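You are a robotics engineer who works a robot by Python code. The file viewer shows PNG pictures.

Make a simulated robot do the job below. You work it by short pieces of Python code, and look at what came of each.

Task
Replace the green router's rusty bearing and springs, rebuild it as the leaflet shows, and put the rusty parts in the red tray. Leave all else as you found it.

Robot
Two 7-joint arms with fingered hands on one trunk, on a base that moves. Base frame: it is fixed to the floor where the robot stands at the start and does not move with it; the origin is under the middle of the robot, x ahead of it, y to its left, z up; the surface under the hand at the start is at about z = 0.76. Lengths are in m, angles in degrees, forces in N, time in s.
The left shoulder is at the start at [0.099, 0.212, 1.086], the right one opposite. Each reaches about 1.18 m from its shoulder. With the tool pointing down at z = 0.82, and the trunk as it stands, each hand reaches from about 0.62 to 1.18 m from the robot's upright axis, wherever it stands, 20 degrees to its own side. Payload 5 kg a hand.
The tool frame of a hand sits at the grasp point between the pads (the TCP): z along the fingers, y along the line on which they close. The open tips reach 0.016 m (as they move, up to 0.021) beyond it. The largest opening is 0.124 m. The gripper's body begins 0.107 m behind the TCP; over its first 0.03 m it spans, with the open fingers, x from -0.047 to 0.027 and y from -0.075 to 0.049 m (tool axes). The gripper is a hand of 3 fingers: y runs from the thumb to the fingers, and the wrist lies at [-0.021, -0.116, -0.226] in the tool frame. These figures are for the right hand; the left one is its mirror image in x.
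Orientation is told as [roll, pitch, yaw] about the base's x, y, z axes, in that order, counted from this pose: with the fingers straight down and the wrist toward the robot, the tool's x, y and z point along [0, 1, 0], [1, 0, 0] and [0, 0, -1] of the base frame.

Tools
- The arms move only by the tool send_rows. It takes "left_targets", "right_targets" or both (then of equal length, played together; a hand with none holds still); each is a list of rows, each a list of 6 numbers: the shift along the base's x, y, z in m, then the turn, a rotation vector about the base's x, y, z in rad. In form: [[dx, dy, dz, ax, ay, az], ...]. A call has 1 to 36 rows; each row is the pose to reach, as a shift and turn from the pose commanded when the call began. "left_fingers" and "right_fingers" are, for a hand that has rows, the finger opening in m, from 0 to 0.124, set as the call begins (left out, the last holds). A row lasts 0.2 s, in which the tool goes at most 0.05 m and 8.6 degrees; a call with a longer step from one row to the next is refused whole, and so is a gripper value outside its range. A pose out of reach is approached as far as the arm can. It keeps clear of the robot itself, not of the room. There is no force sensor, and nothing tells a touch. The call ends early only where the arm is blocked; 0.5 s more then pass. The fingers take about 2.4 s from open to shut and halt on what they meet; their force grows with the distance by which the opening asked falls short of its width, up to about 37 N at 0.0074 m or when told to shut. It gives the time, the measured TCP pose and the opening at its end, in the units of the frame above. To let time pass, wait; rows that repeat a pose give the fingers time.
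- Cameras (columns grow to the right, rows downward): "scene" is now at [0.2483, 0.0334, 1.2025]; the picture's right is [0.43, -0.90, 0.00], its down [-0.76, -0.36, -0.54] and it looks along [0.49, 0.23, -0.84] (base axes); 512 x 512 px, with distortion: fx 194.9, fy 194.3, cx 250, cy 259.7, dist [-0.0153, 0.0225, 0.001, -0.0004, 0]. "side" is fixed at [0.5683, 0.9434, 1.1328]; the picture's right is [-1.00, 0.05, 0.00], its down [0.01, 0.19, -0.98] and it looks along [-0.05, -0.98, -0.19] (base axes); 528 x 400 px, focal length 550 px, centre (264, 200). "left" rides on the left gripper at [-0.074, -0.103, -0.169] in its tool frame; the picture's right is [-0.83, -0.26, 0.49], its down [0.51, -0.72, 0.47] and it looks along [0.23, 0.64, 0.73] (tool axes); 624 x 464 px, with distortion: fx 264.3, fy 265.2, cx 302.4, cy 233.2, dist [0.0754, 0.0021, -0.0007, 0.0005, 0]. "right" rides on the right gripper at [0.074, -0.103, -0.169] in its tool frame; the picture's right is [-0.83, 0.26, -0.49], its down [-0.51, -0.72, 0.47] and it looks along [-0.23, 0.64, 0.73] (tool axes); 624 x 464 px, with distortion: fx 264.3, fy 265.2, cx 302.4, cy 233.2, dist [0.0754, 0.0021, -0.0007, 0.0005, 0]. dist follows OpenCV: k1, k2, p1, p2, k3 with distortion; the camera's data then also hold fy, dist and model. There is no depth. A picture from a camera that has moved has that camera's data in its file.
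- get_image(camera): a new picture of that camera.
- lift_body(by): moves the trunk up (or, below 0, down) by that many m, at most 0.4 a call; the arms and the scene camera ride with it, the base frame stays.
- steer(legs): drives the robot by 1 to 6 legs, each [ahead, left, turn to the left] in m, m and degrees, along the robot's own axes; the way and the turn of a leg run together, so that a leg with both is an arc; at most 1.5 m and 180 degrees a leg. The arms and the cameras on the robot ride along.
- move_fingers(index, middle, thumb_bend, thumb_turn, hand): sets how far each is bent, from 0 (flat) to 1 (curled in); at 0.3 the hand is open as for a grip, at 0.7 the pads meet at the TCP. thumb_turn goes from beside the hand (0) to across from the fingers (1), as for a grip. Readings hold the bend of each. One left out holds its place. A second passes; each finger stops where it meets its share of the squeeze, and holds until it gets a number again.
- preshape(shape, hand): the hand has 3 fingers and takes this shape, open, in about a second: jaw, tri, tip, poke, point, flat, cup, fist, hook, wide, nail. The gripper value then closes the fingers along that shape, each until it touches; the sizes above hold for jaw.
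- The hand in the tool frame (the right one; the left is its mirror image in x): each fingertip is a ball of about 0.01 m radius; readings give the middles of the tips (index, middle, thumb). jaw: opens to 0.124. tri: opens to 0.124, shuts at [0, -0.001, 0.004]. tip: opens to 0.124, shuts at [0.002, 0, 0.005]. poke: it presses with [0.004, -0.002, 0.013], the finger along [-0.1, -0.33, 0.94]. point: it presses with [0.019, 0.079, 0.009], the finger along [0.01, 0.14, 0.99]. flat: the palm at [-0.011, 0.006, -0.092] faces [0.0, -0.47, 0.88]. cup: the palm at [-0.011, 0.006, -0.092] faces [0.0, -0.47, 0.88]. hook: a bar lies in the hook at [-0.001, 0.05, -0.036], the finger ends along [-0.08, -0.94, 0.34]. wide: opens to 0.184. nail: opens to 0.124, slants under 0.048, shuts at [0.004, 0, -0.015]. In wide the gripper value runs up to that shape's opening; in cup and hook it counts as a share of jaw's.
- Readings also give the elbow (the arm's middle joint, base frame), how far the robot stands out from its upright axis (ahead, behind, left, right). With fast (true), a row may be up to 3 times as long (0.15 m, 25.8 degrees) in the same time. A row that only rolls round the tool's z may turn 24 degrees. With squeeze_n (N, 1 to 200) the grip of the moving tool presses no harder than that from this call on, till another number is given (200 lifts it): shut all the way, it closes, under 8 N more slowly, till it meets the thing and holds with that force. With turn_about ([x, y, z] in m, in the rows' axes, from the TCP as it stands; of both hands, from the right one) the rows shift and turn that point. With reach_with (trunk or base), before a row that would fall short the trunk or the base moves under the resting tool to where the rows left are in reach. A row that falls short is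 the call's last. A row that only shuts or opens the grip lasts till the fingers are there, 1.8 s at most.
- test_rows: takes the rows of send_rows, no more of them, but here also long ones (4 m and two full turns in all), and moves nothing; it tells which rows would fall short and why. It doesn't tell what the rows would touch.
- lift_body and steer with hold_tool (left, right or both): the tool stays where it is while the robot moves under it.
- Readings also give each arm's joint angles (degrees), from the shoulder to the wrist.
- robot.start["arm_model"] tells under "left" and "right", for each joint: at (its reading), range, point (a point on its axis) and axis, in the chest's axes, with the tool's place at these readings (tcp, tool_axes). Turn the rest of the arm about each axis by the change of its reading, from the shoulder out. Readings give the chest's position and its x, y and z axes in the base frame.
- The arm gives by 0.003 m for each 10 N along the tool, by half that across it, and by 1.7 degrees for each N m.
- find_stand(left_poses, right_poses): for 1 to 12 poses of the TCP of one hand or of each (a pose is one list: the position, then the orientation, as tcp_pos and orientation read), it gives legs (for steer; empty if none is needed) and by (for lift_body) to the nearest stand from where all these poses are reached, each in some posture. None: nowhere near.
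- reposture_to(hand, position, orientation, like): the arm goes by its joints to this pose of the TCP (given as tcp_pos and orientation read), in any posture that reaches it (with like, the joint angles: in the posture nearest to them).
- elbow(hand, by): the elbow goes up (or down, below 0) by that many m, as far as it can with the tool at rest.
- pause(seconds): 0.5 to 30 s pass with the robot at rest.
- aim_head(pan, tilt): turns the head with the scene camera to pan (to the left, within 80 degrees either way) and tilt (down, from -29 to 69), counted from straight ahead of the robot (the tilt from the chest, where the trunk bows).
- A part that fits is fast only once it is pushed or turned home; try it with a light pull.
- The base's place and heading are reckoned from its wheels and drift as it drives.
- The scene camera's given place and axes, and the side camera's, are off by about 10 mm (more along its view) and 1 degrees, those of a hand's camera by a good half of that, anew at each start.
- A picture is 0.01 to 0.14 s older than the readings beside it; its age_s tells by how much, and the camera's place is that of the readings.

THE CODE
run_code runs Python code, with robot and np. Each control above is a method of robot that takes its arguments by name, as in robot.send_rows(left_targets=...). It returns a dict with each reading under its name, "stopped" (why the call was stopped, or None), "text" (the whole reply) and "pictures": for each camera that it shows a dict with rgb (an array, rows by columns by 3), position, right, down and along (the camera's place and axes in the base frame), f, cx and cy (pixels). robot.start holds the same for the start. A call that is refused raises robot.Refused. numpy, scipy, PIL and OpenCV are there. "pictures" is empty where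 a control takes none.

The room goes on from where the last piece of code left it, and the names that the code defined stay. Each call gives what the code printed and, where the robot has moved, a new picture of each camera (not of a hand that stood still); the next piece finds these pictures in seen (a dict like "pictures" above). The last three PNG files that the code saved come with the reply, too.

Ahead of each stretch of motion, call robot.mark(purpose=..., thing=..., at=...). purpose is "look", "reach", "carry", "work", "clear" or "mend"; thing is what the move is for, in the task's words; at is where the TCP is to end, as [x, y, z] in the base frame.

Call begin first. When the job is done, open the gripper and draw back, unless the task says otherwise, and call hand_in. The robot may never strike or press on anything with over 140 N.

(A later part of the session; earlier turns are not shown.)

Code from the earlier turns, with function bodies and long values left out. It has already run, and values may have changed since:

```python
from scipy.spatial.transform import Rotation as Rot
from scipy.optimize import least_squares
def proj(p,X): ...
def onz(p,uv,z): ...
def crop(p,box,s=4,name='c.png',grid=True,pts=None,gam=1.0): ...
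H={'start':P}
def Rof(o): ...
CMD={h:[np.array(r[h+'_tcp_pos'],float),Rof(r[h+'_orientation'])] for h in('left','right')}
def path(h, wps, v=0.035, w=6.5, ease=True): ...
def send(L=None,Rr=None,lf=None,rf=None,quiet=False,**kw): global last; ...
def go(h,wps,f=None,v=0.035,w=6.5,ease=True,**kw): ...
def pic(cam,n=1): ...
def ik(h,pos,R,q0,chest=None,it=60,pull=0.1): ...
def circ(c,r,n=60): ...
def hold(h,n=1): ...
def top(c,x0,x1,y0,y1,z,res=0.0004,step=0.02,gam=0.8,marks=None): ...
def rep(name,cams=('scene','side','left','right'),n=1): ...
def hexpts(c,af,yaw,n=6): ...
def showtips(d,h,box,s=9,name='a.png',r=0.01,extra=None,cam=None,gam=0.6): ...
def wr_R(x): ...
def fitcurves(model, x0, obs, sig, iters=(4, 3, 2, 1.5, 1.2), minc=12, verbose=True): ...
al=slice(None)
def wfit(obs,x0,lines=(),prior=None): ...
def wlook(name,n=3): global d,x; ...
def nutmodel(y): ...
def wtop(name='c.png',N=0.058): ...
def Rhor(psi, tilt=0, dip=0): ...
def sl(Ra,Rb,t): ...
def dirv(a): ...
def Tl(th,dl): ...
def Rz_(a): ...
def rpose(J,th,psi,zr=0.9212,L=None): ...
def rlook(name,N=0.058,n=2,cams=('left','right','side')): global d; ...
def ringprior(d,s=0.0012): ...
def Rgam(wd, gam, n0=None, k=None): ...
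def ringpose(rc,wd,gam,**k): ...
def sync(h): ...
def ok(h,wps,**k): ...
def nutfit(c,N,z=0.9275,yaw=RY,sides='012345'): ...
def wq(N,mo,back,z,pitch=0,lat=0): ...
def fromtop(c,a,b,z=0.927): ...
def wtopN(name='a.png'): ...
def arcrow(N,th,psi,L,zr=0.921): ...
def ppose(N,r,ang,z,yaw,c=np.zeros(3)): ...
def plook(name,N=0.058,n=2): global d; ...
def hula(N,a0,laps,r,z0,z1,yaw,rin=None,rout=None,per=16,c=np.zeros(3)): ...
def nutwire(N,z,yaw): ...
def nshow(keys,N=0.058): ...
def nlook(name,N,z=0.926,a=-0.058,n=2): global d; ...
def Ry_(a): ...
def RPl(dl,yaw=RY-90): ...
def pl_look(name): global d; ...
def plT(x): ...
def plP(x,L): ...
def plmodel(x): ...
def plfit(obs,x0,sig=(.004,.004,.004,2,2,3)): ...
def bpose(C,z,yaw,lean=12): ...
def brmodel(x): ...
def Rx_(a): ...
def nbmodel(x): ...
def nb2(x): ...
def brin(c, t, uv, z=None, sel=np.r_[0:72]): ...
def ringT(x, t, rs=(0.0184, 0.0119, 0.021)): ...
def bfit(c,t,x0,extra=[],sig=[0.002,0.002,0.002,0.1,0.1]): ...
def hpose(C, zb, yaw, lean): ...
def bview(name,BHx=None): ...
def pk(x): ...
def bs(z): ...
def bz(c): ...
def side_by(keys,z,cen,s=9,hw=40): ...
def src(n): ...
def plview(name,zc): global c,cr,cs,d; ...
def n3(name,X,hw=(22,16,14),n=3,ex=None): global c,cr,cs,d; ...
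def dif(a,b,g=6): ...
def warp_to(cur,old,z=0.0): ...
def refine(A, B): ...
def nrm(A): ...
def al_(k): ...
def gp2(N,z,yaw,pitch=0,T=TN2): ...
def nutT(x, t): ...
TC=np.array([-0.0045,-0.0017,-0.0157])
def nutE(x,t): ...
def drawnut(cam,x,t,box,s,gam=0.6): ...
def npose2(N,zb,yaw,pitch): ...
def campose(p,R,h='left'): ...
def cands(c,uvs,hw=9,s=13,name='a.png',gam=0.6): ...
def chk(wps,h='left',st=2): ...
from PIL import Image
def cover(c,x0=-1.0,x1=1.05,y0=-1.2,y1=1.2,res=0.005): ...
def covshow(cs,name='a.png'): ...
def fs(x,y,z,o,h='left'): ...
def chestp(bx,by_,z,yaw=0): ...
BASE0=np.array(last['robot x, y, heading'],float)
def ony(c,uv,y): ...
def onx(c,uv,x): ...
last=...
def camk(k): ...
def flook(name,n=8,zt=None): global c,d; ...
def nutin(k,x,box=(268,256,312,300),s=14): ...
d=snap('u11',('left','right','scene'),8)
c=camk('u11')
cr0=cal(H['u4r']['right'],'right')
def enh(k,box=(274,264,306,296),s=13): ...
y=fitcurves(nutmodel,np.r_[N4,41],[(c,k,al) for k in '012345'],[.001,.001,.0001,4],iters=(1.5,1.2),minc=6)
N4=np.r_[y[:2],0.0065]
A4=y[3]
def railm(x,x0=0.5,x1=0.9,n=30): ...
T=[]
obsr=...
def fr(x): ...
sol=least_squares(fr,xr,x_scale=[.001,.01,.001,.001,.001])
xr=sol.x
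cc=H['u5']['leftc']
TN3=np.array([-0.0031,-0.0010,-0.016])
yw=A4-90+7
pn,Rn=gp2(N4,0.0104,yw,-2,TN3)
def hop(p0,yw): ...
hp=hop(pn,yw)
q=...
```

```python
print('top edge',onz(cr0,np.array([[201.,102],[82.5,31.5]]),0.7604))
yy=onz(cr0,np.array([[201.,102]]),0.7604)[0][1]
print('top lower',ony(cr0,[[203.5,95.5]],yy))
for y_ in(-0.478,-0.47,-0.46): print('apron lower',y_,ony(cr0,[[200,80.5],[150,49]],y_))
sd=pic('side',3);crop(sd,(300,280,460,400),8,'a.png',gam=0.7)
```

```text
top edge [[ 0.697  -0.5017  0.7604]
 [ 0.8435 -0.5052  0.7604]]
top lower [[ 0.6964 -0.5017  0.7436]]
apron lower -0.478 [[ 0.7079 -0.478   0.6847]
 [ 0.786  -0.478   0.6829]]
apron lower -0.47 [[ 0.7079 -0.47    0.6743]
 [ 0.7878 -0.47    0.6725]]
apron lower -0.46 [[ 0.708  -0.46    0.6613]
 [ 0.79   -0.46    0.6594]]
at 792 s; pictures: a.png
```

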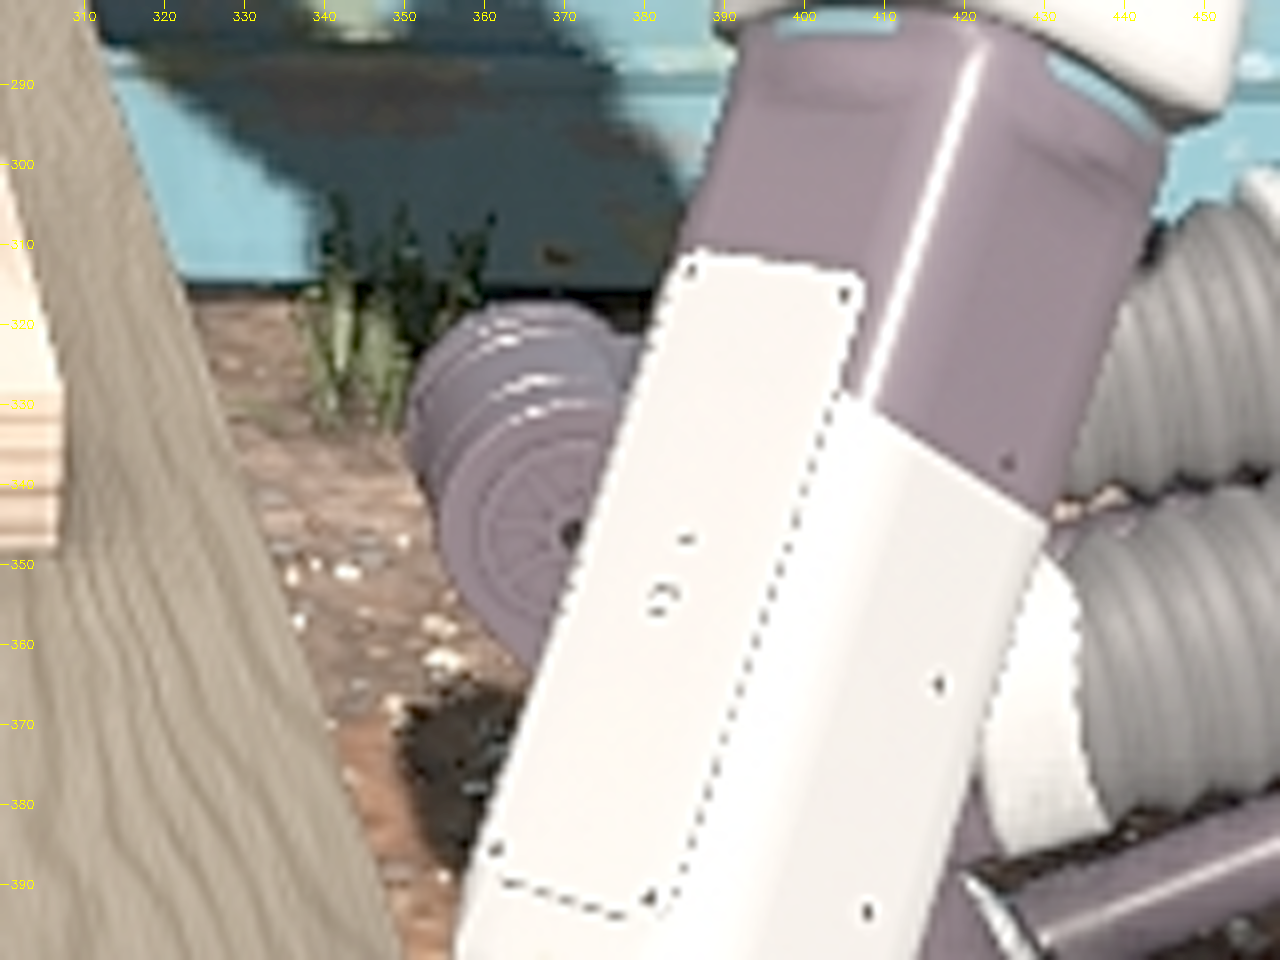

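```python
def hop(p0,yw):
    NR=np.array([0.61,-0.4545,0.21]);pe,Re=gp2(NR,0.21,-85,0,np.array([-0.004,-0.002,-0.003]))
    o=[];ys=[0,0.002,0.011,0.014,0.0,-0.04,-0.08,None,None,None];zs=[0.001,0.02,0.08,0.15,0.208,0.231,0.227,0.217,0.211,0.208];ss=[0,0.02,0.14,0.32,0.52,0.72,0.9,0.99,1,1]
    for y_,z_,s_ in zip(ys,zs,ss):
        o.append((np.array([p0[0]+(pe[0]-p0[0])*min(1,s_*1.3),pe[1]+(0.002 if s_<1 else 0) if y_ is None else p0[1]+y_,z_]),Rof([0,0,yw+(-85-yw)*s_])@Rx_(-2*(1-s_))))
    return o
pn3=pn+[0.0005,0.0006,-0.0015]
hp=hop(pn3,yw)
q=np.array(last['left_joint angles'])
for p,R in hp:
    q,e,m,pts=ik('left',p,R,q,it=30)
    if p[2]>0.2: print(p.round(3),round(e,4),'elbow',pts[3].round(2))
if ok('left',hp):
    send(L=[(pn3,Rn)]*2)
    send(L=hold('left',1),lf=0.0,squeeze_n=10)
    send(L=hold('left',2))
    flook('u14',2)
    if 0.004<last['left_gripper_width']<0.011:
        robot.mark(purpose='mend',thing='stud nut',at=[float(v) for v in hp[-1][0]])
        send(L=hp,fast=True);print(last['left_elbow'])
        flook('u15',6)
        Image.fromarray(np.hstack([enh('u14'),enh('u15'),enh('u10')])).save('a.png')
        crop(c,(240,220,360,330),10,'b.png',gam=0.55,pts=proj(c,np.vstack([railm(xr,0.56,0.68,40)[k] for k in('ti','to')])))
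```

```text
[ 0.631 -0.349  0.208] 0.0 elbow [0.35 0.1  0.57]
[ 0.618 -0.389  0.231] 0.0 elbow [0.37 0.09 0.58]
[ 0.614 -0.429  0.227] 0.0 elbow [0.39 0.06 0.56]
[ 0.614 -0.454  0.217] 0.0 elbow [0.41 0.03 0.55]
[ 0.614 -0.456  0.211] 0.0 elbow [0.41 0.03 0.55]
[ 0.614 -0.456  0.208] 0.0 elbow [0.4  0.03 0.55]
t 792.7 stopped None
left [0.6664, -0.3495, -0.004] [-0.2, -1.9, -41.4] w 0.0244 err mm [-0.7 -0.2  3.1] deg [-0.1  0.2 -0.1] 
   tips [[-0.0047, 0.0212, -0.0143], [0.0128, -0.0036, -0.0577], [-0.0028, -0.0227, -0.0164]] q [72.7, 33.2, -67.8, 76.1, 35.9, -23.1, 7.8]
t 793.5 stopped None
left [0.6665, -0.3493, -0.004] [-0.2, -1.7, -41.3] w 0.0146 err mm [-0.6  0.   3.1] deg [ 0.   0.4 -0. ] 
   tips [[-0.0049, 0.015, -0.0137], [0.0128, -0.0036, -0.0577], [-0.0028, -0.0196, -0.0158]] q [72.7, 33.2, -67.8, 76.0, 35.9, -23.1, 7.8]
t 794.4 stopped None
left [0.6686, -0.3501, -0.0049] [-0.2, -1.8, -41.3] w 0.0078 err mm [ 1.5 -0.8  2.2] deg [-0.   0.3 -0. ] 
   tips [[-0.0056, 0.0116, -0.015], [0.0132, -0.0043, -0.0616], [-0.0031, -0.0166, -0.0172]] q [72.7, 33.1, -67.8, 75.8, 36.0, -22.9, 7.7]
t 796.9 stopped None
left [0.6131, -0.4567, 0.2095] [0.0, 0.3, -84.9] w 0.0035 err mm [-1.1 -0.6  1.5] deg [0.3 0.  0.1] 
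   tips [[-0.0063, 0.011, -0.0138], [0.0127, -0.0029, -0.0704], [-0.0031, -0.0158, -0.0155]] q [95.4, 38.1, -83.5, 99.8, 71.4, -43.0, -30.0]
[0.414, 0.0298, 0.5608]
at 797 s; pictures: scene, left, side, a.png, b.png
```

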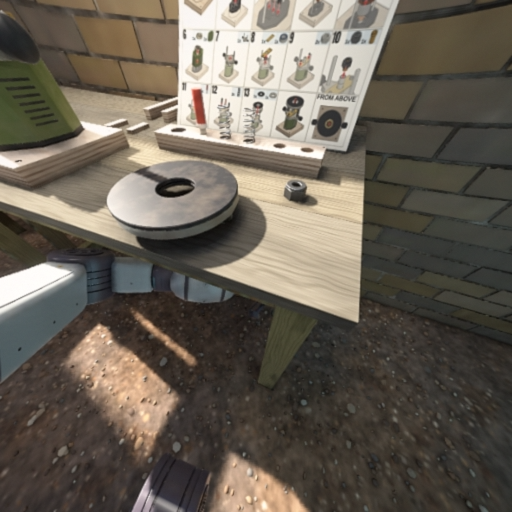

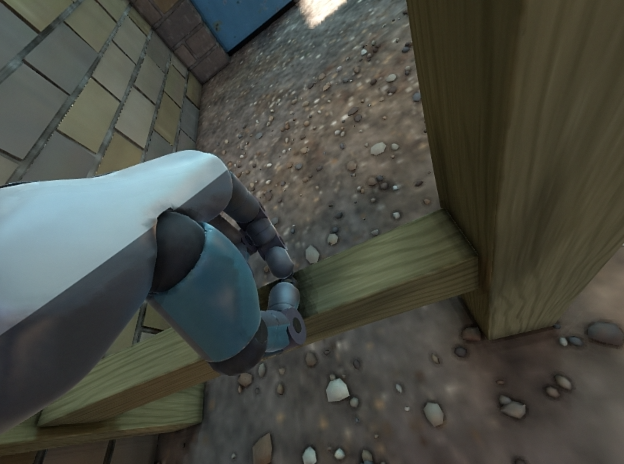

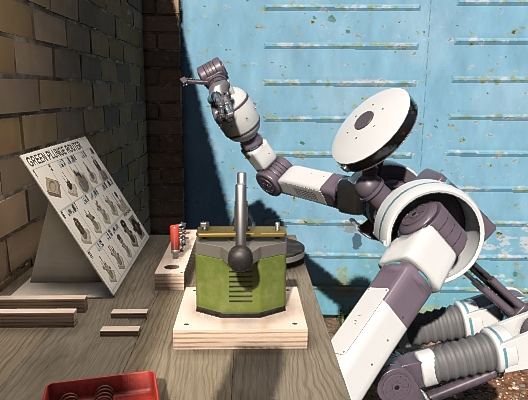

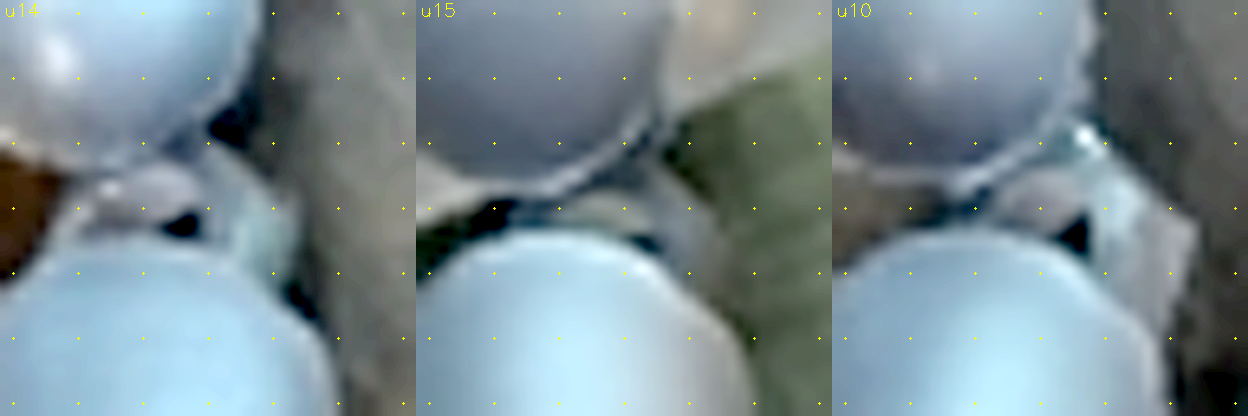

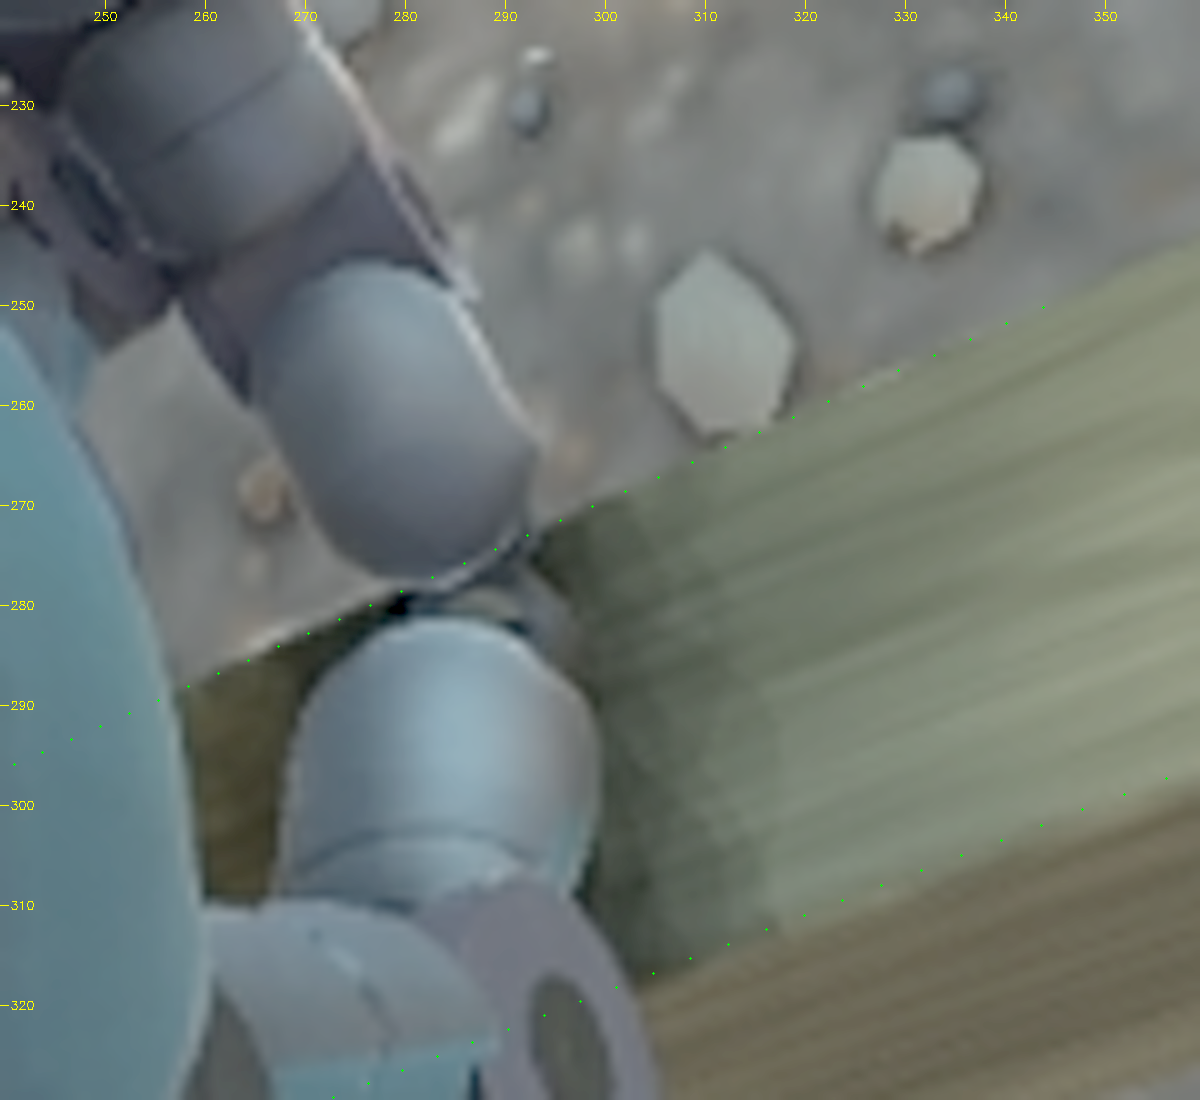

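```python
p0,R0=CMD['left']
p1=p0+[0,-0.003,0]
send(L=[(p0+[0,-0.002,0.0003],R0),(p1+[0,0,-0.001],R0),(p1+[0,0,-0.003],R0),(p1+[0,0,-0.004],R0)])
flook('u16',6)
Image.fromarray(np.hstack([enh('u15'),enh('u16')])).save('a.png')
print(CMD['left'][0])
```

```text
t 798.0 stopped None
left [0.615, -0.4604, 0.2083] [0.1, 0.2, -84.9] w 0.0043 err mm [ 0.8 -1.3  4.3] deg [ 0.2 -0.1  0.1] 
   tips [[-0.0056, 0.0098, -0.0139], [0.0121, -0.0022, -0.0711], [-0.0028, -0.0172, -0.0158]] q [95.3, 37.7, -83.4, 99.3, 71.4, -42.9, -30.1]
[ 0.6142 -0.4591  0.204 ]
at 798 s; pictures: scene, side, a.png
```

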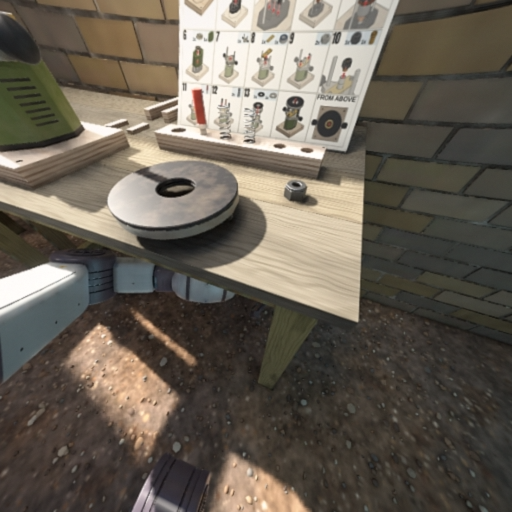

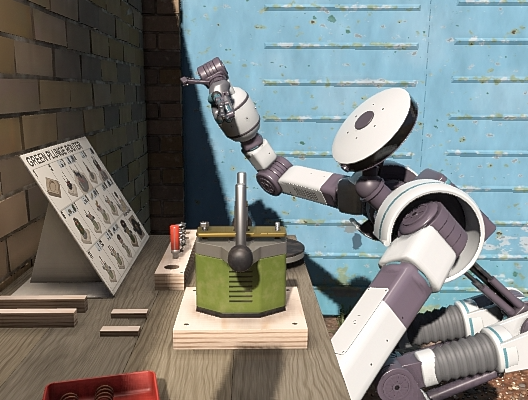

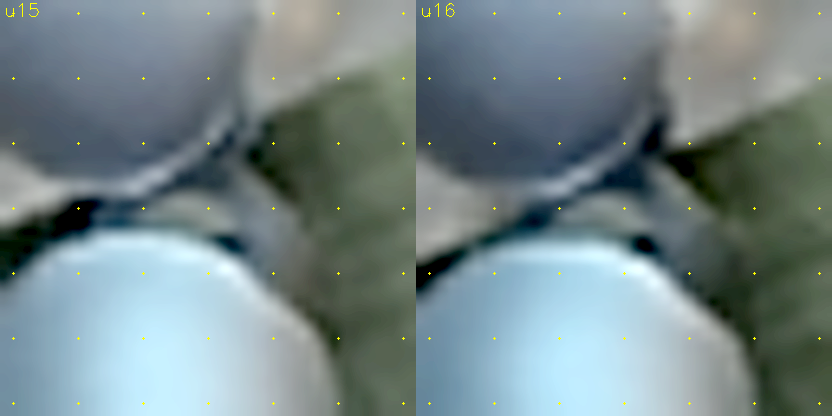

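```python
p2=p1+[0.0003,-0.0005,-0.0003]
send(L=[(p2,R0)],quiet=True)
send(L=hold('left',1),lf=0.012,quiet=True)
send(L=hold('left',1)+[(p2+[0,0,0.001],R0)],lf=0.023)
flook('u17',8)
N5=np.array([0.611,-0.458,0.2185])
edge=railm(xr,0.58,0.64,40)['to']
a=top(c,N5[0]-0.016,N5[0]+0.016,N5[1]-0.016,N5[1]+0.016,N5[2],res=0.00005,step=0.005,gam=0.5,marks=np.vstack([hexpts(N5,0.013,0,3),circ(N5,0.004,16)]))
b=showtips(d,'left',(255,240,335,320),8,None,r=0.008,extra=np.vstack([edge,nutwire(N5,0.212,0)]),gam=0.5)
Image.fromarray(np.hstack([a[:638,:638],b[:638,:638]])).save('a.png')
```

```text
t 801.2 stopped None
left [0.6148, -0.4609, 0.2078] [0.1, 0.3, -84.9] w 0.021 err mm [ 0.3 -1.3 -0.9] deg [ 0.3 -0.1  0.1] 
   tips [[-0.0047, 0.0208, -0.0138], [0.0135, -0.0042, -0.0568], [-0.0037, -0.0222, -0.016]] q [95.3, 37.7, -83.4, 99.5, 71.2, -43.1, -29.9]
at 801 s; pictures: scene, left, side, a.png
```

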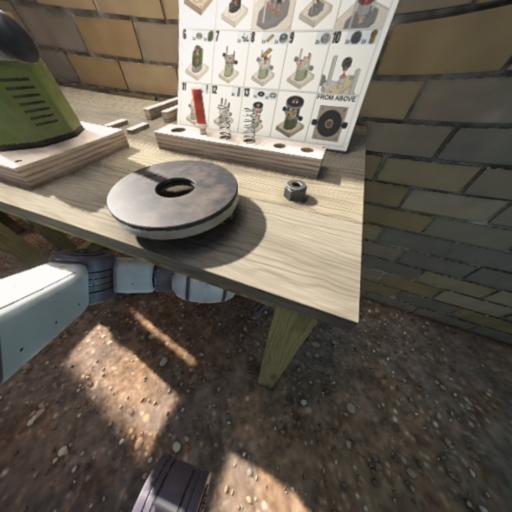

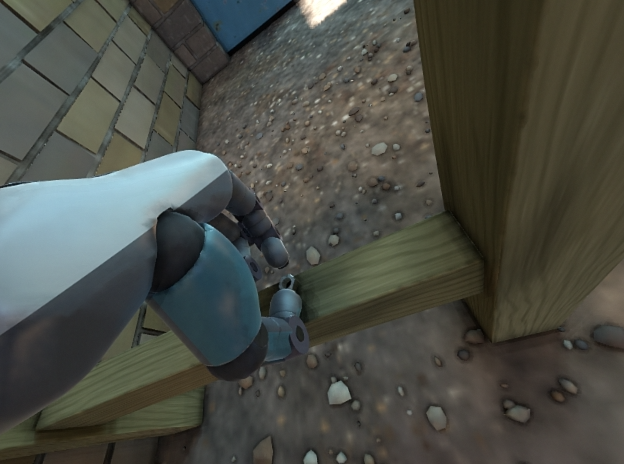

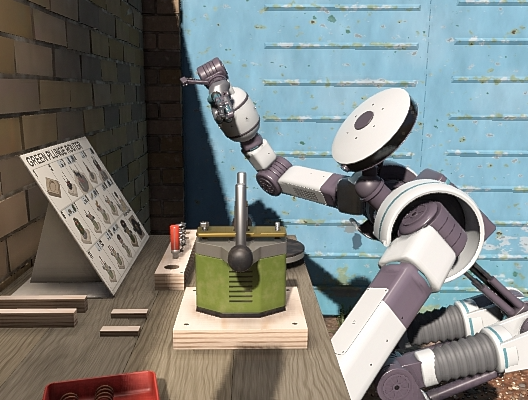

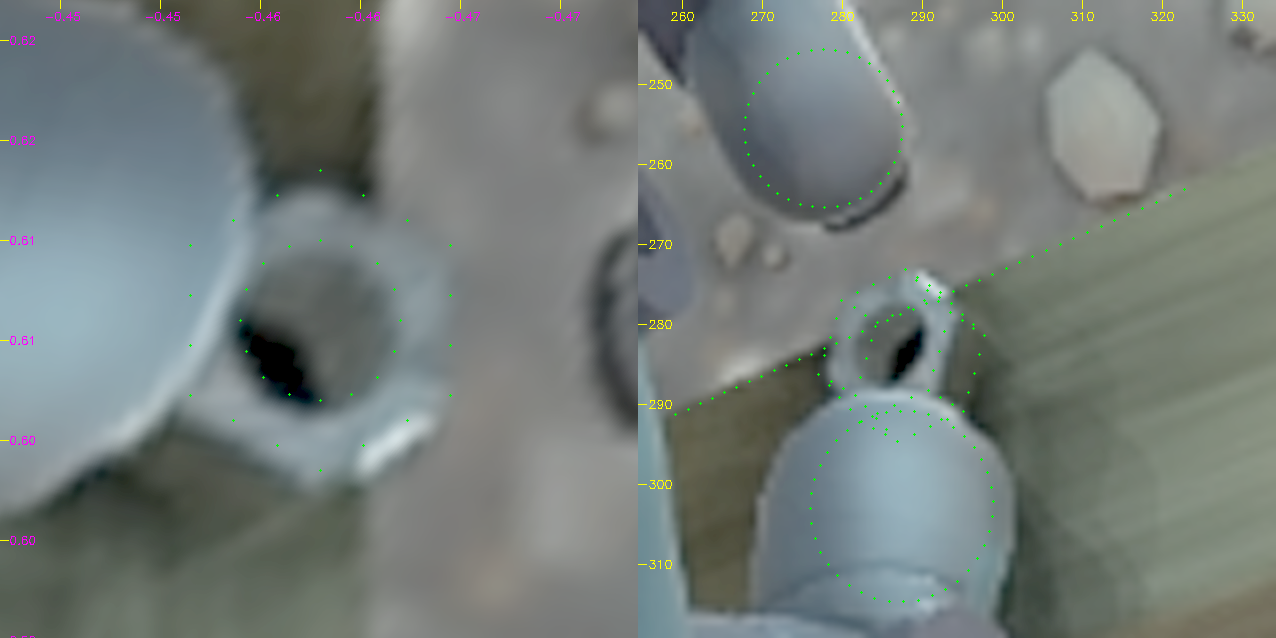

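```python
pq,Rq=gp2(np.array([0.6094,-0.4585]),0.2193,-86,9.5,TC);print(pq)
send(L=path('left',[(pq+[0,0,0.0025],Rq),(pq,Rq,0.002)],w=4,ease=False)+[(pq,Rq)])
flook('u18',6);pp,R=d['leftt']
for t_ in last['left_fingertips']: print(pp+R@np.array(t_))
N5=np.array([0.6102,-0.4577,0.2185])
b=showtips(d,'left',(255,240,335,320),9,None,r=0.008,extra=np.vstack([edge,nutwire(N5,0.212,-3)]),gam=0.5)
Image.fromarray(np.hstack([b,crop(H['t19']['left'],(255,240,335,320),9,None,gam=0.6)])).save('a.png')
```

```text
[ 0.6138 -0.4573  0.2035]
t 802.2 stopped None
left [0.6138, -0.4574, 0.2021] [-0.1, 9.5, -86.1] w 0.021 err mm [-0.  -0.1 -1.4] deg [-0.   0.1 -0.1] 
   tips [[-0.0047, 0.0208, -0.0138], [0.0135, -0.0042, -0.0568], [-0.0037, -0.0222, -0.016]] q [98.1, 34.4, -85.7, 98.8, 65.5, -51.8, -23.5]
[ 0.6107 -0.4805  0.2123]
[ 0.6277 -0.4617  0.2588]
[ 0.6088 -0.4384  0.2216]
at 802 s; pictures: scene, left, side, a.png
```

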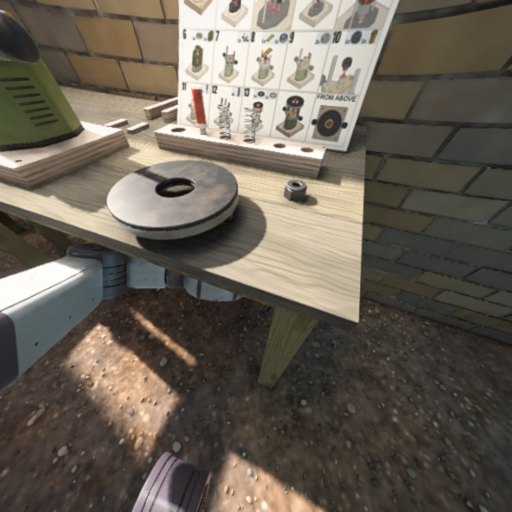

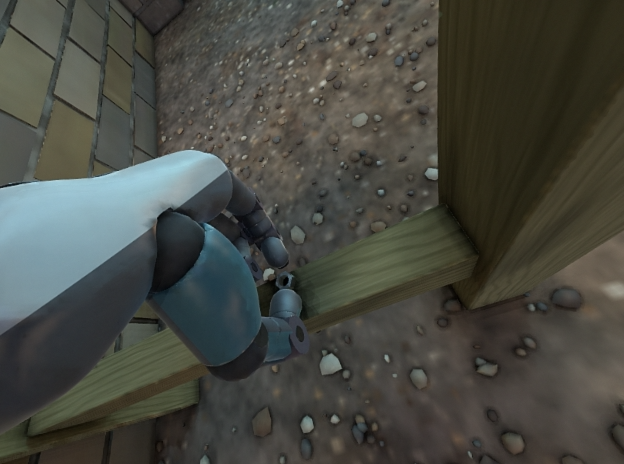

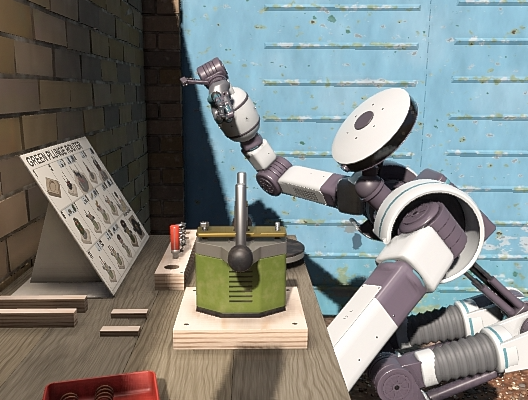

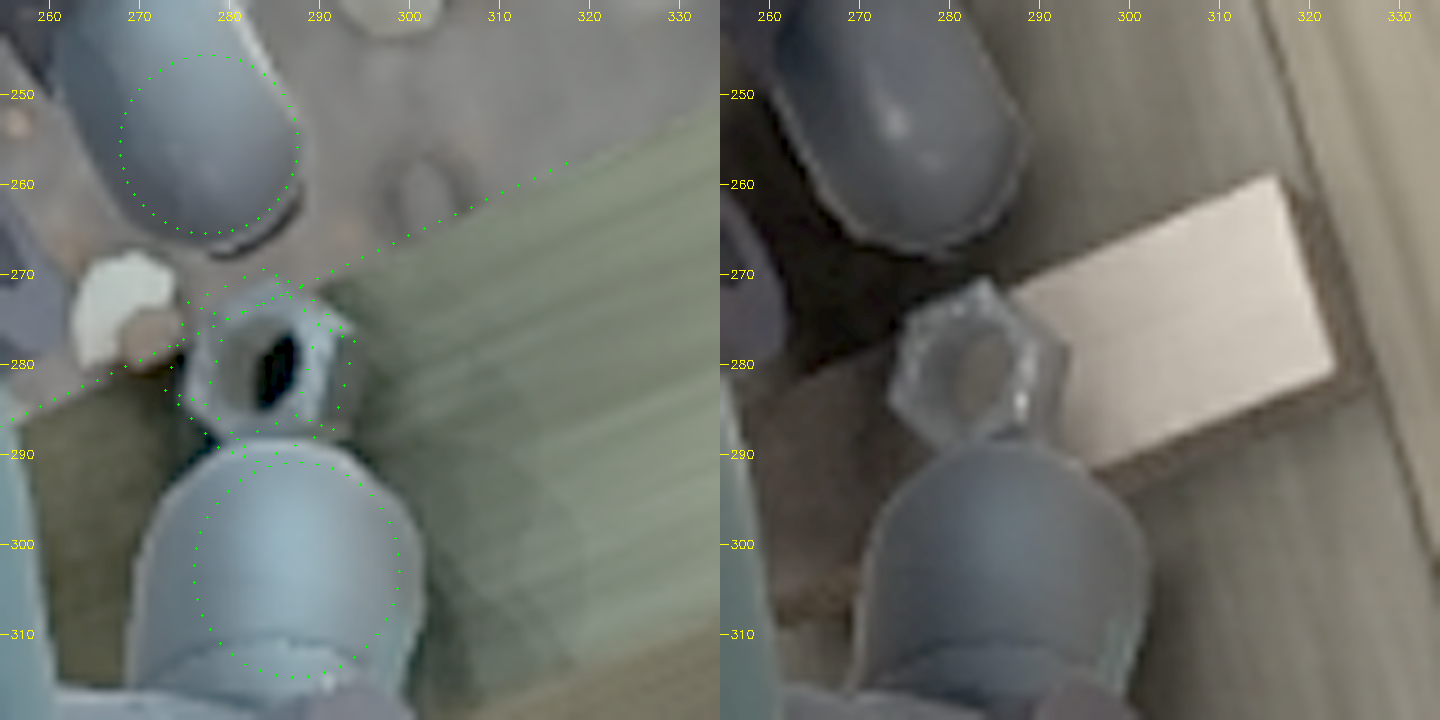

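```python
pq2=pq+[-0.0002,0,0.0002]
send(L=[(pq2,Rq)],lf=0.0,squeeze_n=7)
send(L=hold('left',2))
flook('u19',3)
if 0.004<last['left_gripper_width']<0.012:
    send(L=[(pq2+[0,0,z],Rq) for z in(0.002,0.007,0.012,0.015)])
flook('u20',6)
Image.fromarray(np.hstack([enh(k) for k in('u19','u20','t20','t21')])).save('a.png')
```

```text
t 803.8 stopped None
left [0.6157, -0.4589, 0.2041] [-0.1, 9.5, -86.2] w 0.0081 err mm [ 2.1 -1.6  0.4] deg [-0.   0.1 -0.2] 
   tips [[-0.0067, 0.0141, -0.014], [0.0126, -0.0049, -0.0642], [-0.0031, -0.0134, -0.0171]] q [98.1, 34.3, -85.6, 98.8, 65.5, -51.8, -23.4]
t 804.4 stopped None
left [0.6157, -0.4589, 0.2041] [-0.1, 9.5, -86.2] w 0.008 err mm [ 2.1 -1.6  0.4] deg [-0.   0.1 -0.2] 
   tips [[-0.0049, 0.0137, -0.0138], [0.0129, -0.0031, -0.071], [-0.0031, -0.0134, -0.0171]] q [98.1, 34.3, -85.6, 98.8, 65.5, -51.8, -23.4]
t 805.5 stopped None
left [0.6145, -0.4568, 0.2189] [0.0, 9.5, -86.1] w 0.0052 err mm [0.9 0.5 0.2] deg [ 0.  -0.  -0.1] 
   tips [[-0.0054, 0.0114, -0.0143], [0.0129, -0.0031, -0.071], [-0.0031, -0.016, -0.0157]] q [99.5, 35.2, -86.1, 100.6, 66.0, -52.3, -22.4]
at 806 s; pictures: scene, left, side, a.png
```

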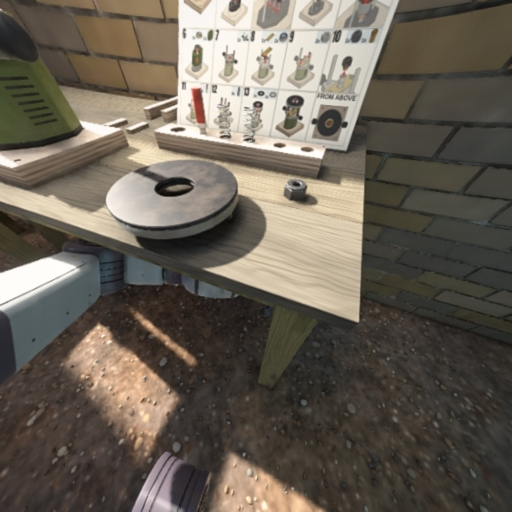

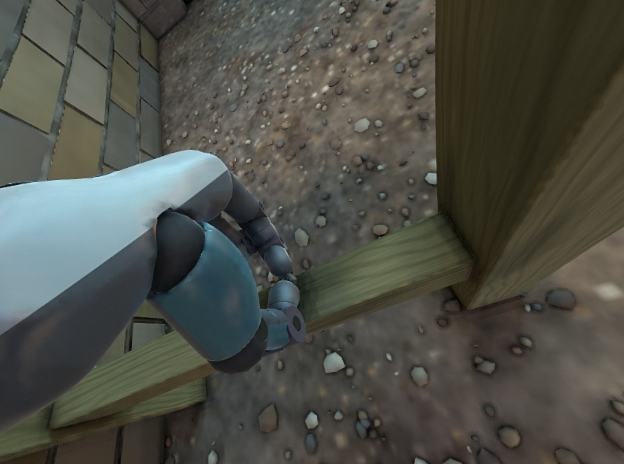

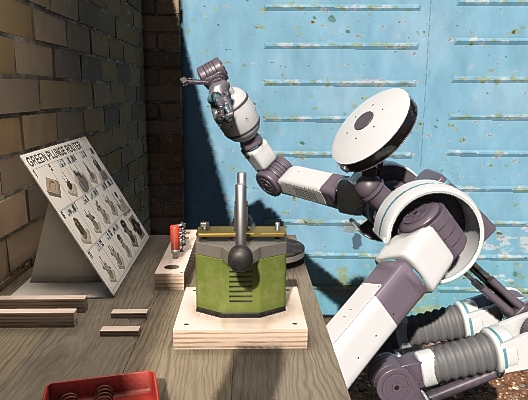

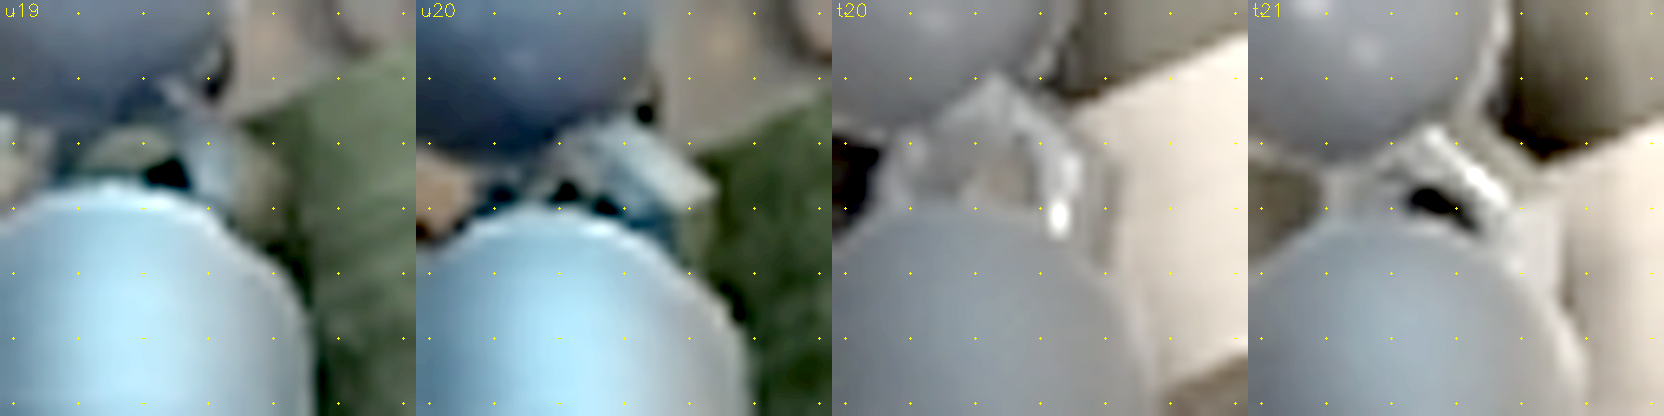

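```python
robot.mark(purpose='carry',thing='stud nut',at=[0.50,0.088,0.934])
wp=[(np.array([0.60,-0.40,0.228]),Rof([0,0,-80])@Rx_(7)),(np.array([0.50,-0.22,0.20]),Rof([0,0,-50]))]
chk(wp,st=3)
if ok('left',wp):
    go('left',wp,v=0.035,w=6,squeeze_n=9);print(last['left_elbow'])
    flook('u21',4)
    Image.fromarray(np.hstack([enh(k) for k in('u20','u21','t21','t22')])).save('a.png')
```

```text
[ 0.61 -0.44  0.22] 0.0 42 elbow [0.43 0.03 0.57] wrist [ 0.62 -0.36  0.46]
[ 0.55 -0.31  0.21] 0.0 29 elbow [0.31 0.14 0.6 ] wrist [ 0.53 -0.21  0.45]
[ 0.5  -0.22  0.2 ] 0.0 25 elbow [0.21 0.2  0.64] wrist [ 0.44 -0.12  0.43]
t 808.2 stopped None
left [0.5013, -0.2201, 0.1968] [0.0, 0.3, -50.0] w 0.0039 err mm [ 1.3 -0.1 -3.2] deg [0.2 0.2 0. ] 
   tips [[-0.0054, 0.0114, -0.0143], [0.0129, -0.0031, -0.071], [-0.0033, -0.0145, -0.0154]] q [73.1, 68.4, -73.6, 119.1, 35.8, -28.0, 15.6]
[0.2166, 0.1935, 0.639]
at 808 s; pictures: scene, left, side, a.png
```

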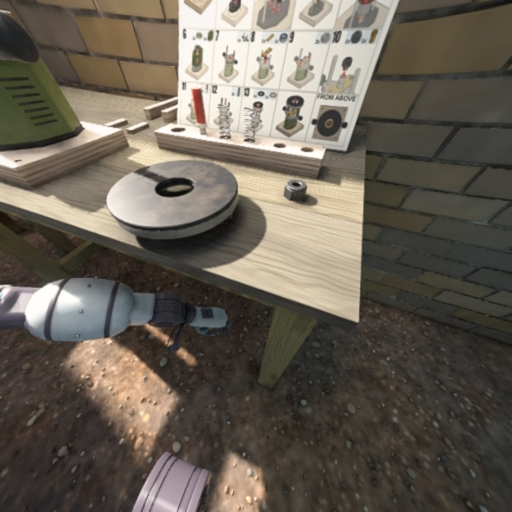

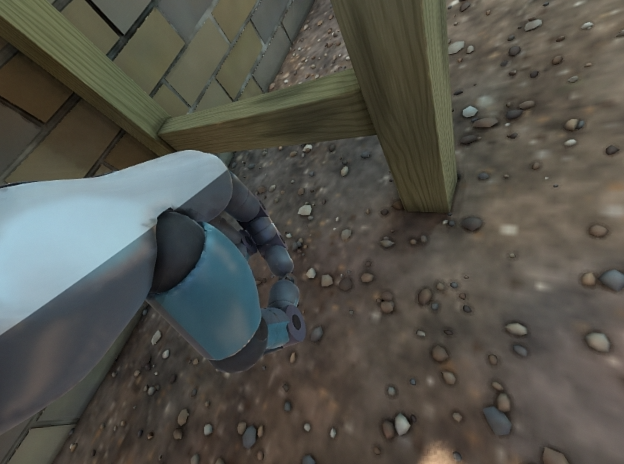

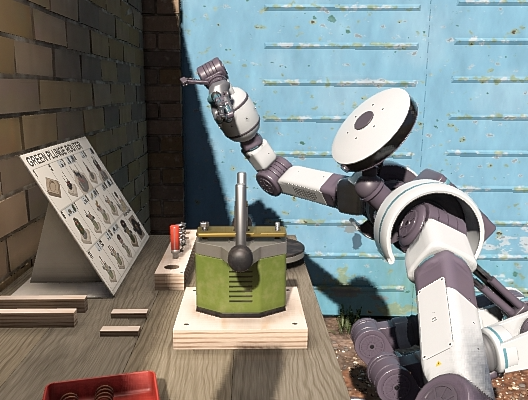

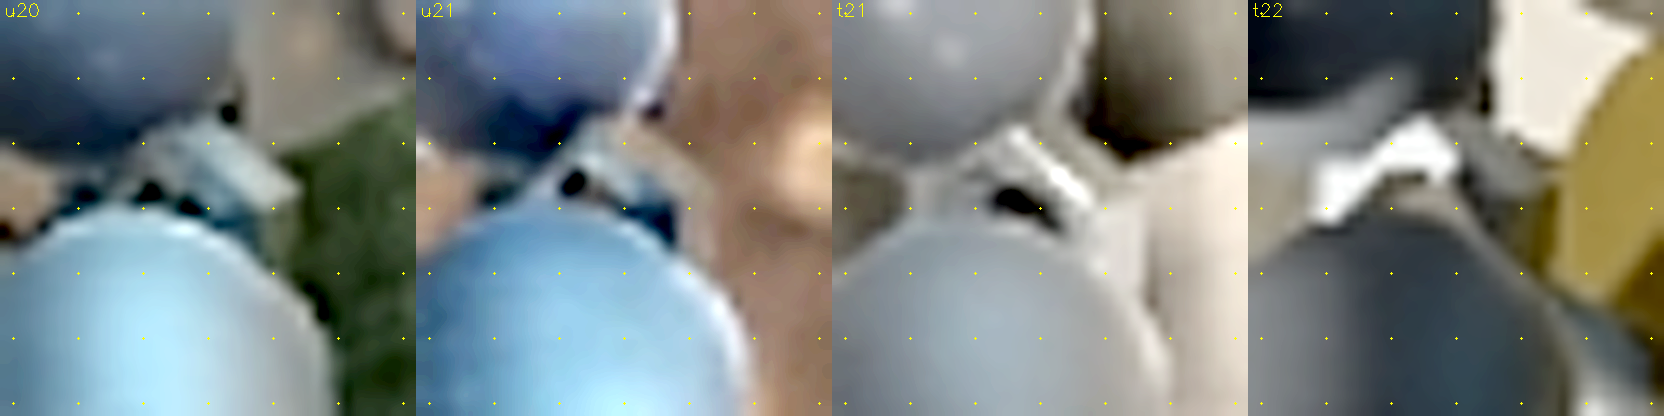

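```python
last=robot.lift_body(by=0.22,hold_tool='both')
print(last['stopped'],{k:last[k] for k in('chest position','left_tcp_pos','left_elbow','left_joint angles','left_gripper_width','right_tcp_pos')})
sync('left');sync('right');flook('u22',3)
wp=[(np.array([0.33,-0.08,0.26]),Rof([0,0,-35]))]
chk(wp,st=3)
if last['left_gripper_width']>0.002 and ok('left',wp):
    go('left',wp,v=0.04,w=6)
    last=robot.lift_body(by=0.185,hold_tool='both')
    print(last['stopped'],{k:last[k] for k in('clock','chest position','left_tcp_pos','left_elbow','left_joint angles','left_gripper_width','right_tcp_pos','right_joint angles')})
    sync('left');sync('right')
flook('u23',4)
Image.fromarray(np.hstack([enh(k) for k in('u20','u21','u22','u23')])).save('a.png')
```

```text
None {'chest position': [0.0385, -0.4491, 1.0604], 'left_tcp_pos': [0.5008, -0.2206, 0.1981], 'left_elbow': [0.2415, 0.095, 0.755], 'left_joint angles': [70.2, 47.9, -90.5, 81.1, 42.5, -7.8, 7.5], 'left_gripper_width': 0.0044, 'right_tcp_pos': [0.5922, -0.6822, 1.0945]}
[ 0.42 -0.15  0.23] 0.0 51 elbow [0.12 0.15 0.77] wrist [ 0.35 -0.06  0.46]
[ 0.33 -0.08  0.26] 0.0 43 elbow [0.01 0.18 0.82] wrist [0.25 0.   0.49]
t 814.4 stopped None
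left [0.3321, -0.0818, 0.2566] [0.0, -0.3, -34.8] w 0.0045 err mm [ 2.1 -1.8 -3.4] deg [-0.2 -0.2  0.2] 
   tips [[-0.0059, 0.0121, -0.0146], [0.0129, -0.0031, -0.071], [-0.0033, -0.0145, -0.0154]] q [19.9, 62.4, -41.1, 100.3, 17.0, -9.2, 23.6]
None {'clock': 817.9, 'chest position': [0.0033, -0.4484, 1.2375], 'left_tcp_pos': [0.3311, -0.0816, 0.2563], 'left_elbow': [0.0584, 0.0852, 0.8713], 'left_joint angles': [31.3, 46.1, -64.3, 64.8, 23.4, 6.8, 18.1], 'left_gripper_width': 0.0045, 'right_tcp_pos': [0.5925, -0.6816, 1.0941], 'right_joint angles': [80.9, 63.3, -44.6, 98.3, -46.8, 88.4, -53.8]}
at 818 s; pictures: scene, left, side, a.png
```

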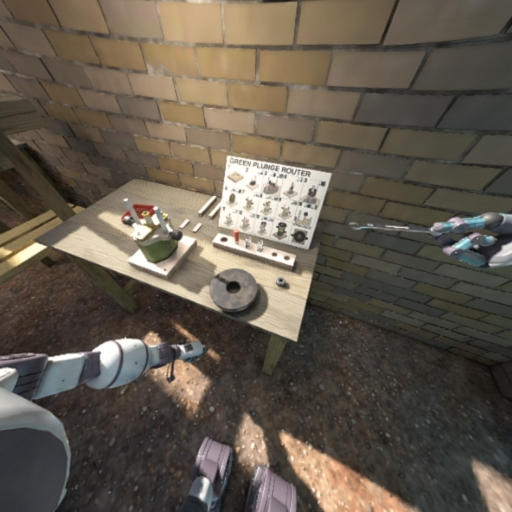

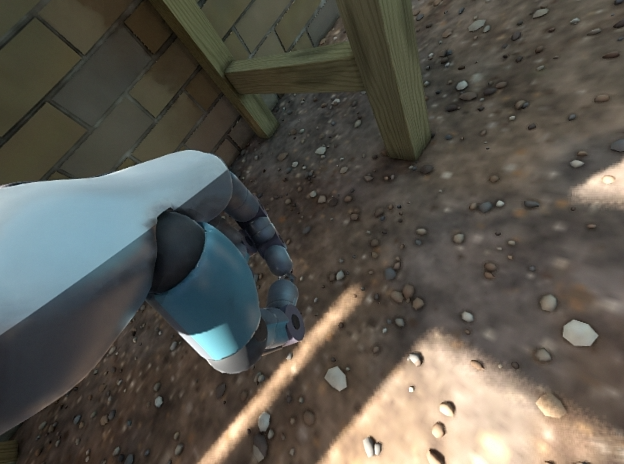

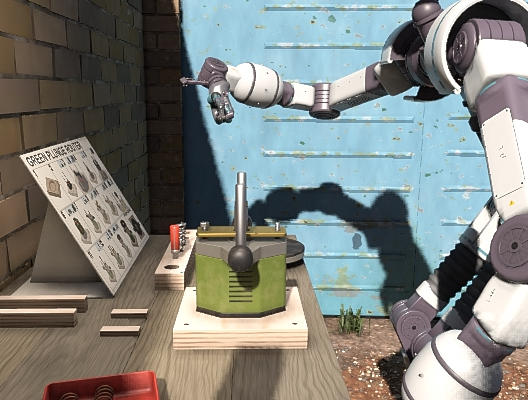

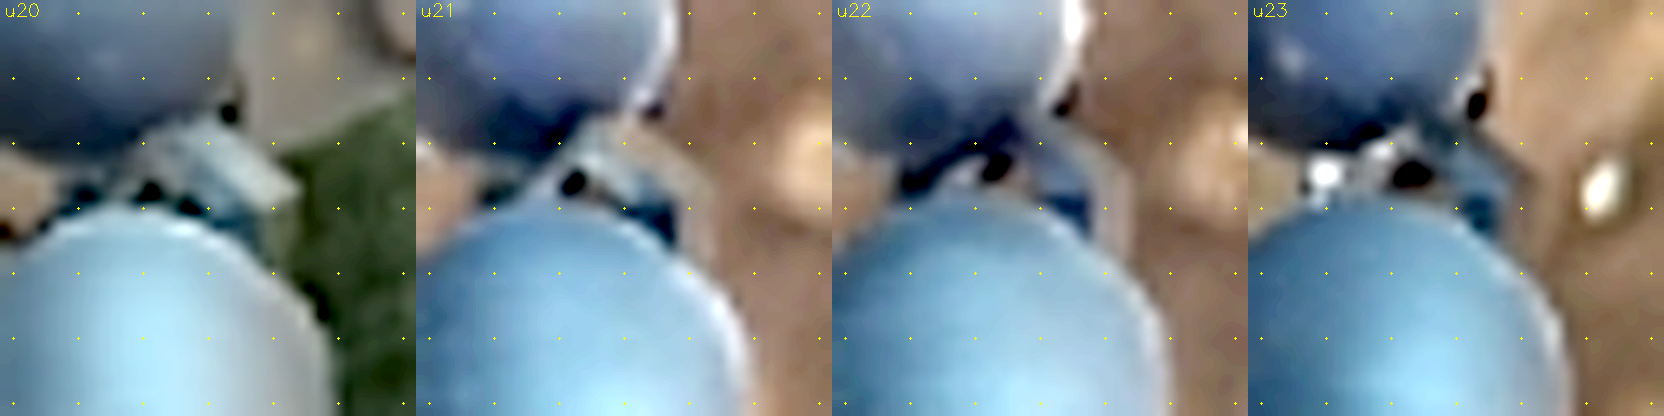

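```python
b=np.array(last['robot x, y, heading']);print(b,BASE0)
last=robot.steer(legs=[[float(BASE0[0]-b[0]-0.001),float(BASE0[1]-b[1]),0.0]]);print(last['stopped'],last['robot x, y, heading'],last['left_tcp_pos'],last['right_tcp_pos'],last['left_gripper_width'])
sync('left');sync('right')
flook('u24',4)
Image.fromarray(np.hstack([enh(k) for k in('u21','u22','u23','u24')])).save('a.png')
d=rep('u25',('right',),4)
for k in('t22','t5','s38'):
    if 'rightt' in H[k]: print(k,H[k]['rightt'][0],H[k]['r']['right_tcp_pos'],np.degrees(Rot.from_matrix(H[k]['rightt'][1]@Rof(H[k]['r']['right_orientation']).T).as_rotvec()).round(2))
print(d['rightt'][0],last['right_tcp_pos'],np.degrees(Rot.from_matrix(d['rightt'][1]@Rof(last['right_orientation']).T).as_rotvec()).round(2))
```

```text
[-0.0517 -0.4488 -0.1   ] [-0.0894 -0.0033  0.1   ]
None [-0.0878, 0.0022, -0.0] [0.293, 0.372, 0.2572] [0.5573, -0.2267, 1.0957] 0.0045
right true tcp [ 0.5579 -0.2263  1.0944] router [ 0.0106 -0.3111  1.0944] dev mm [0.8 1.1 0.4] deg [ 0.1 -0.3  0.1]
t22 [ 0.5573 -0.2338  1.0942] [0.5577, -0.2338, 1.0948] [ 0.   -0.33  0.06]
s38 [ 0.5575 -0.2337  1.0941] [0.5577, -0.2339, 1.0943] [ 0.02 -0.2   0.03]
[ 0.5579 -0.2263  1.0944] [0.5573, -0.2267, 1.0957] [ 0.15 -0.26  0.08]
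at 823 s; pictures: scene, right, left, side, a.png
```

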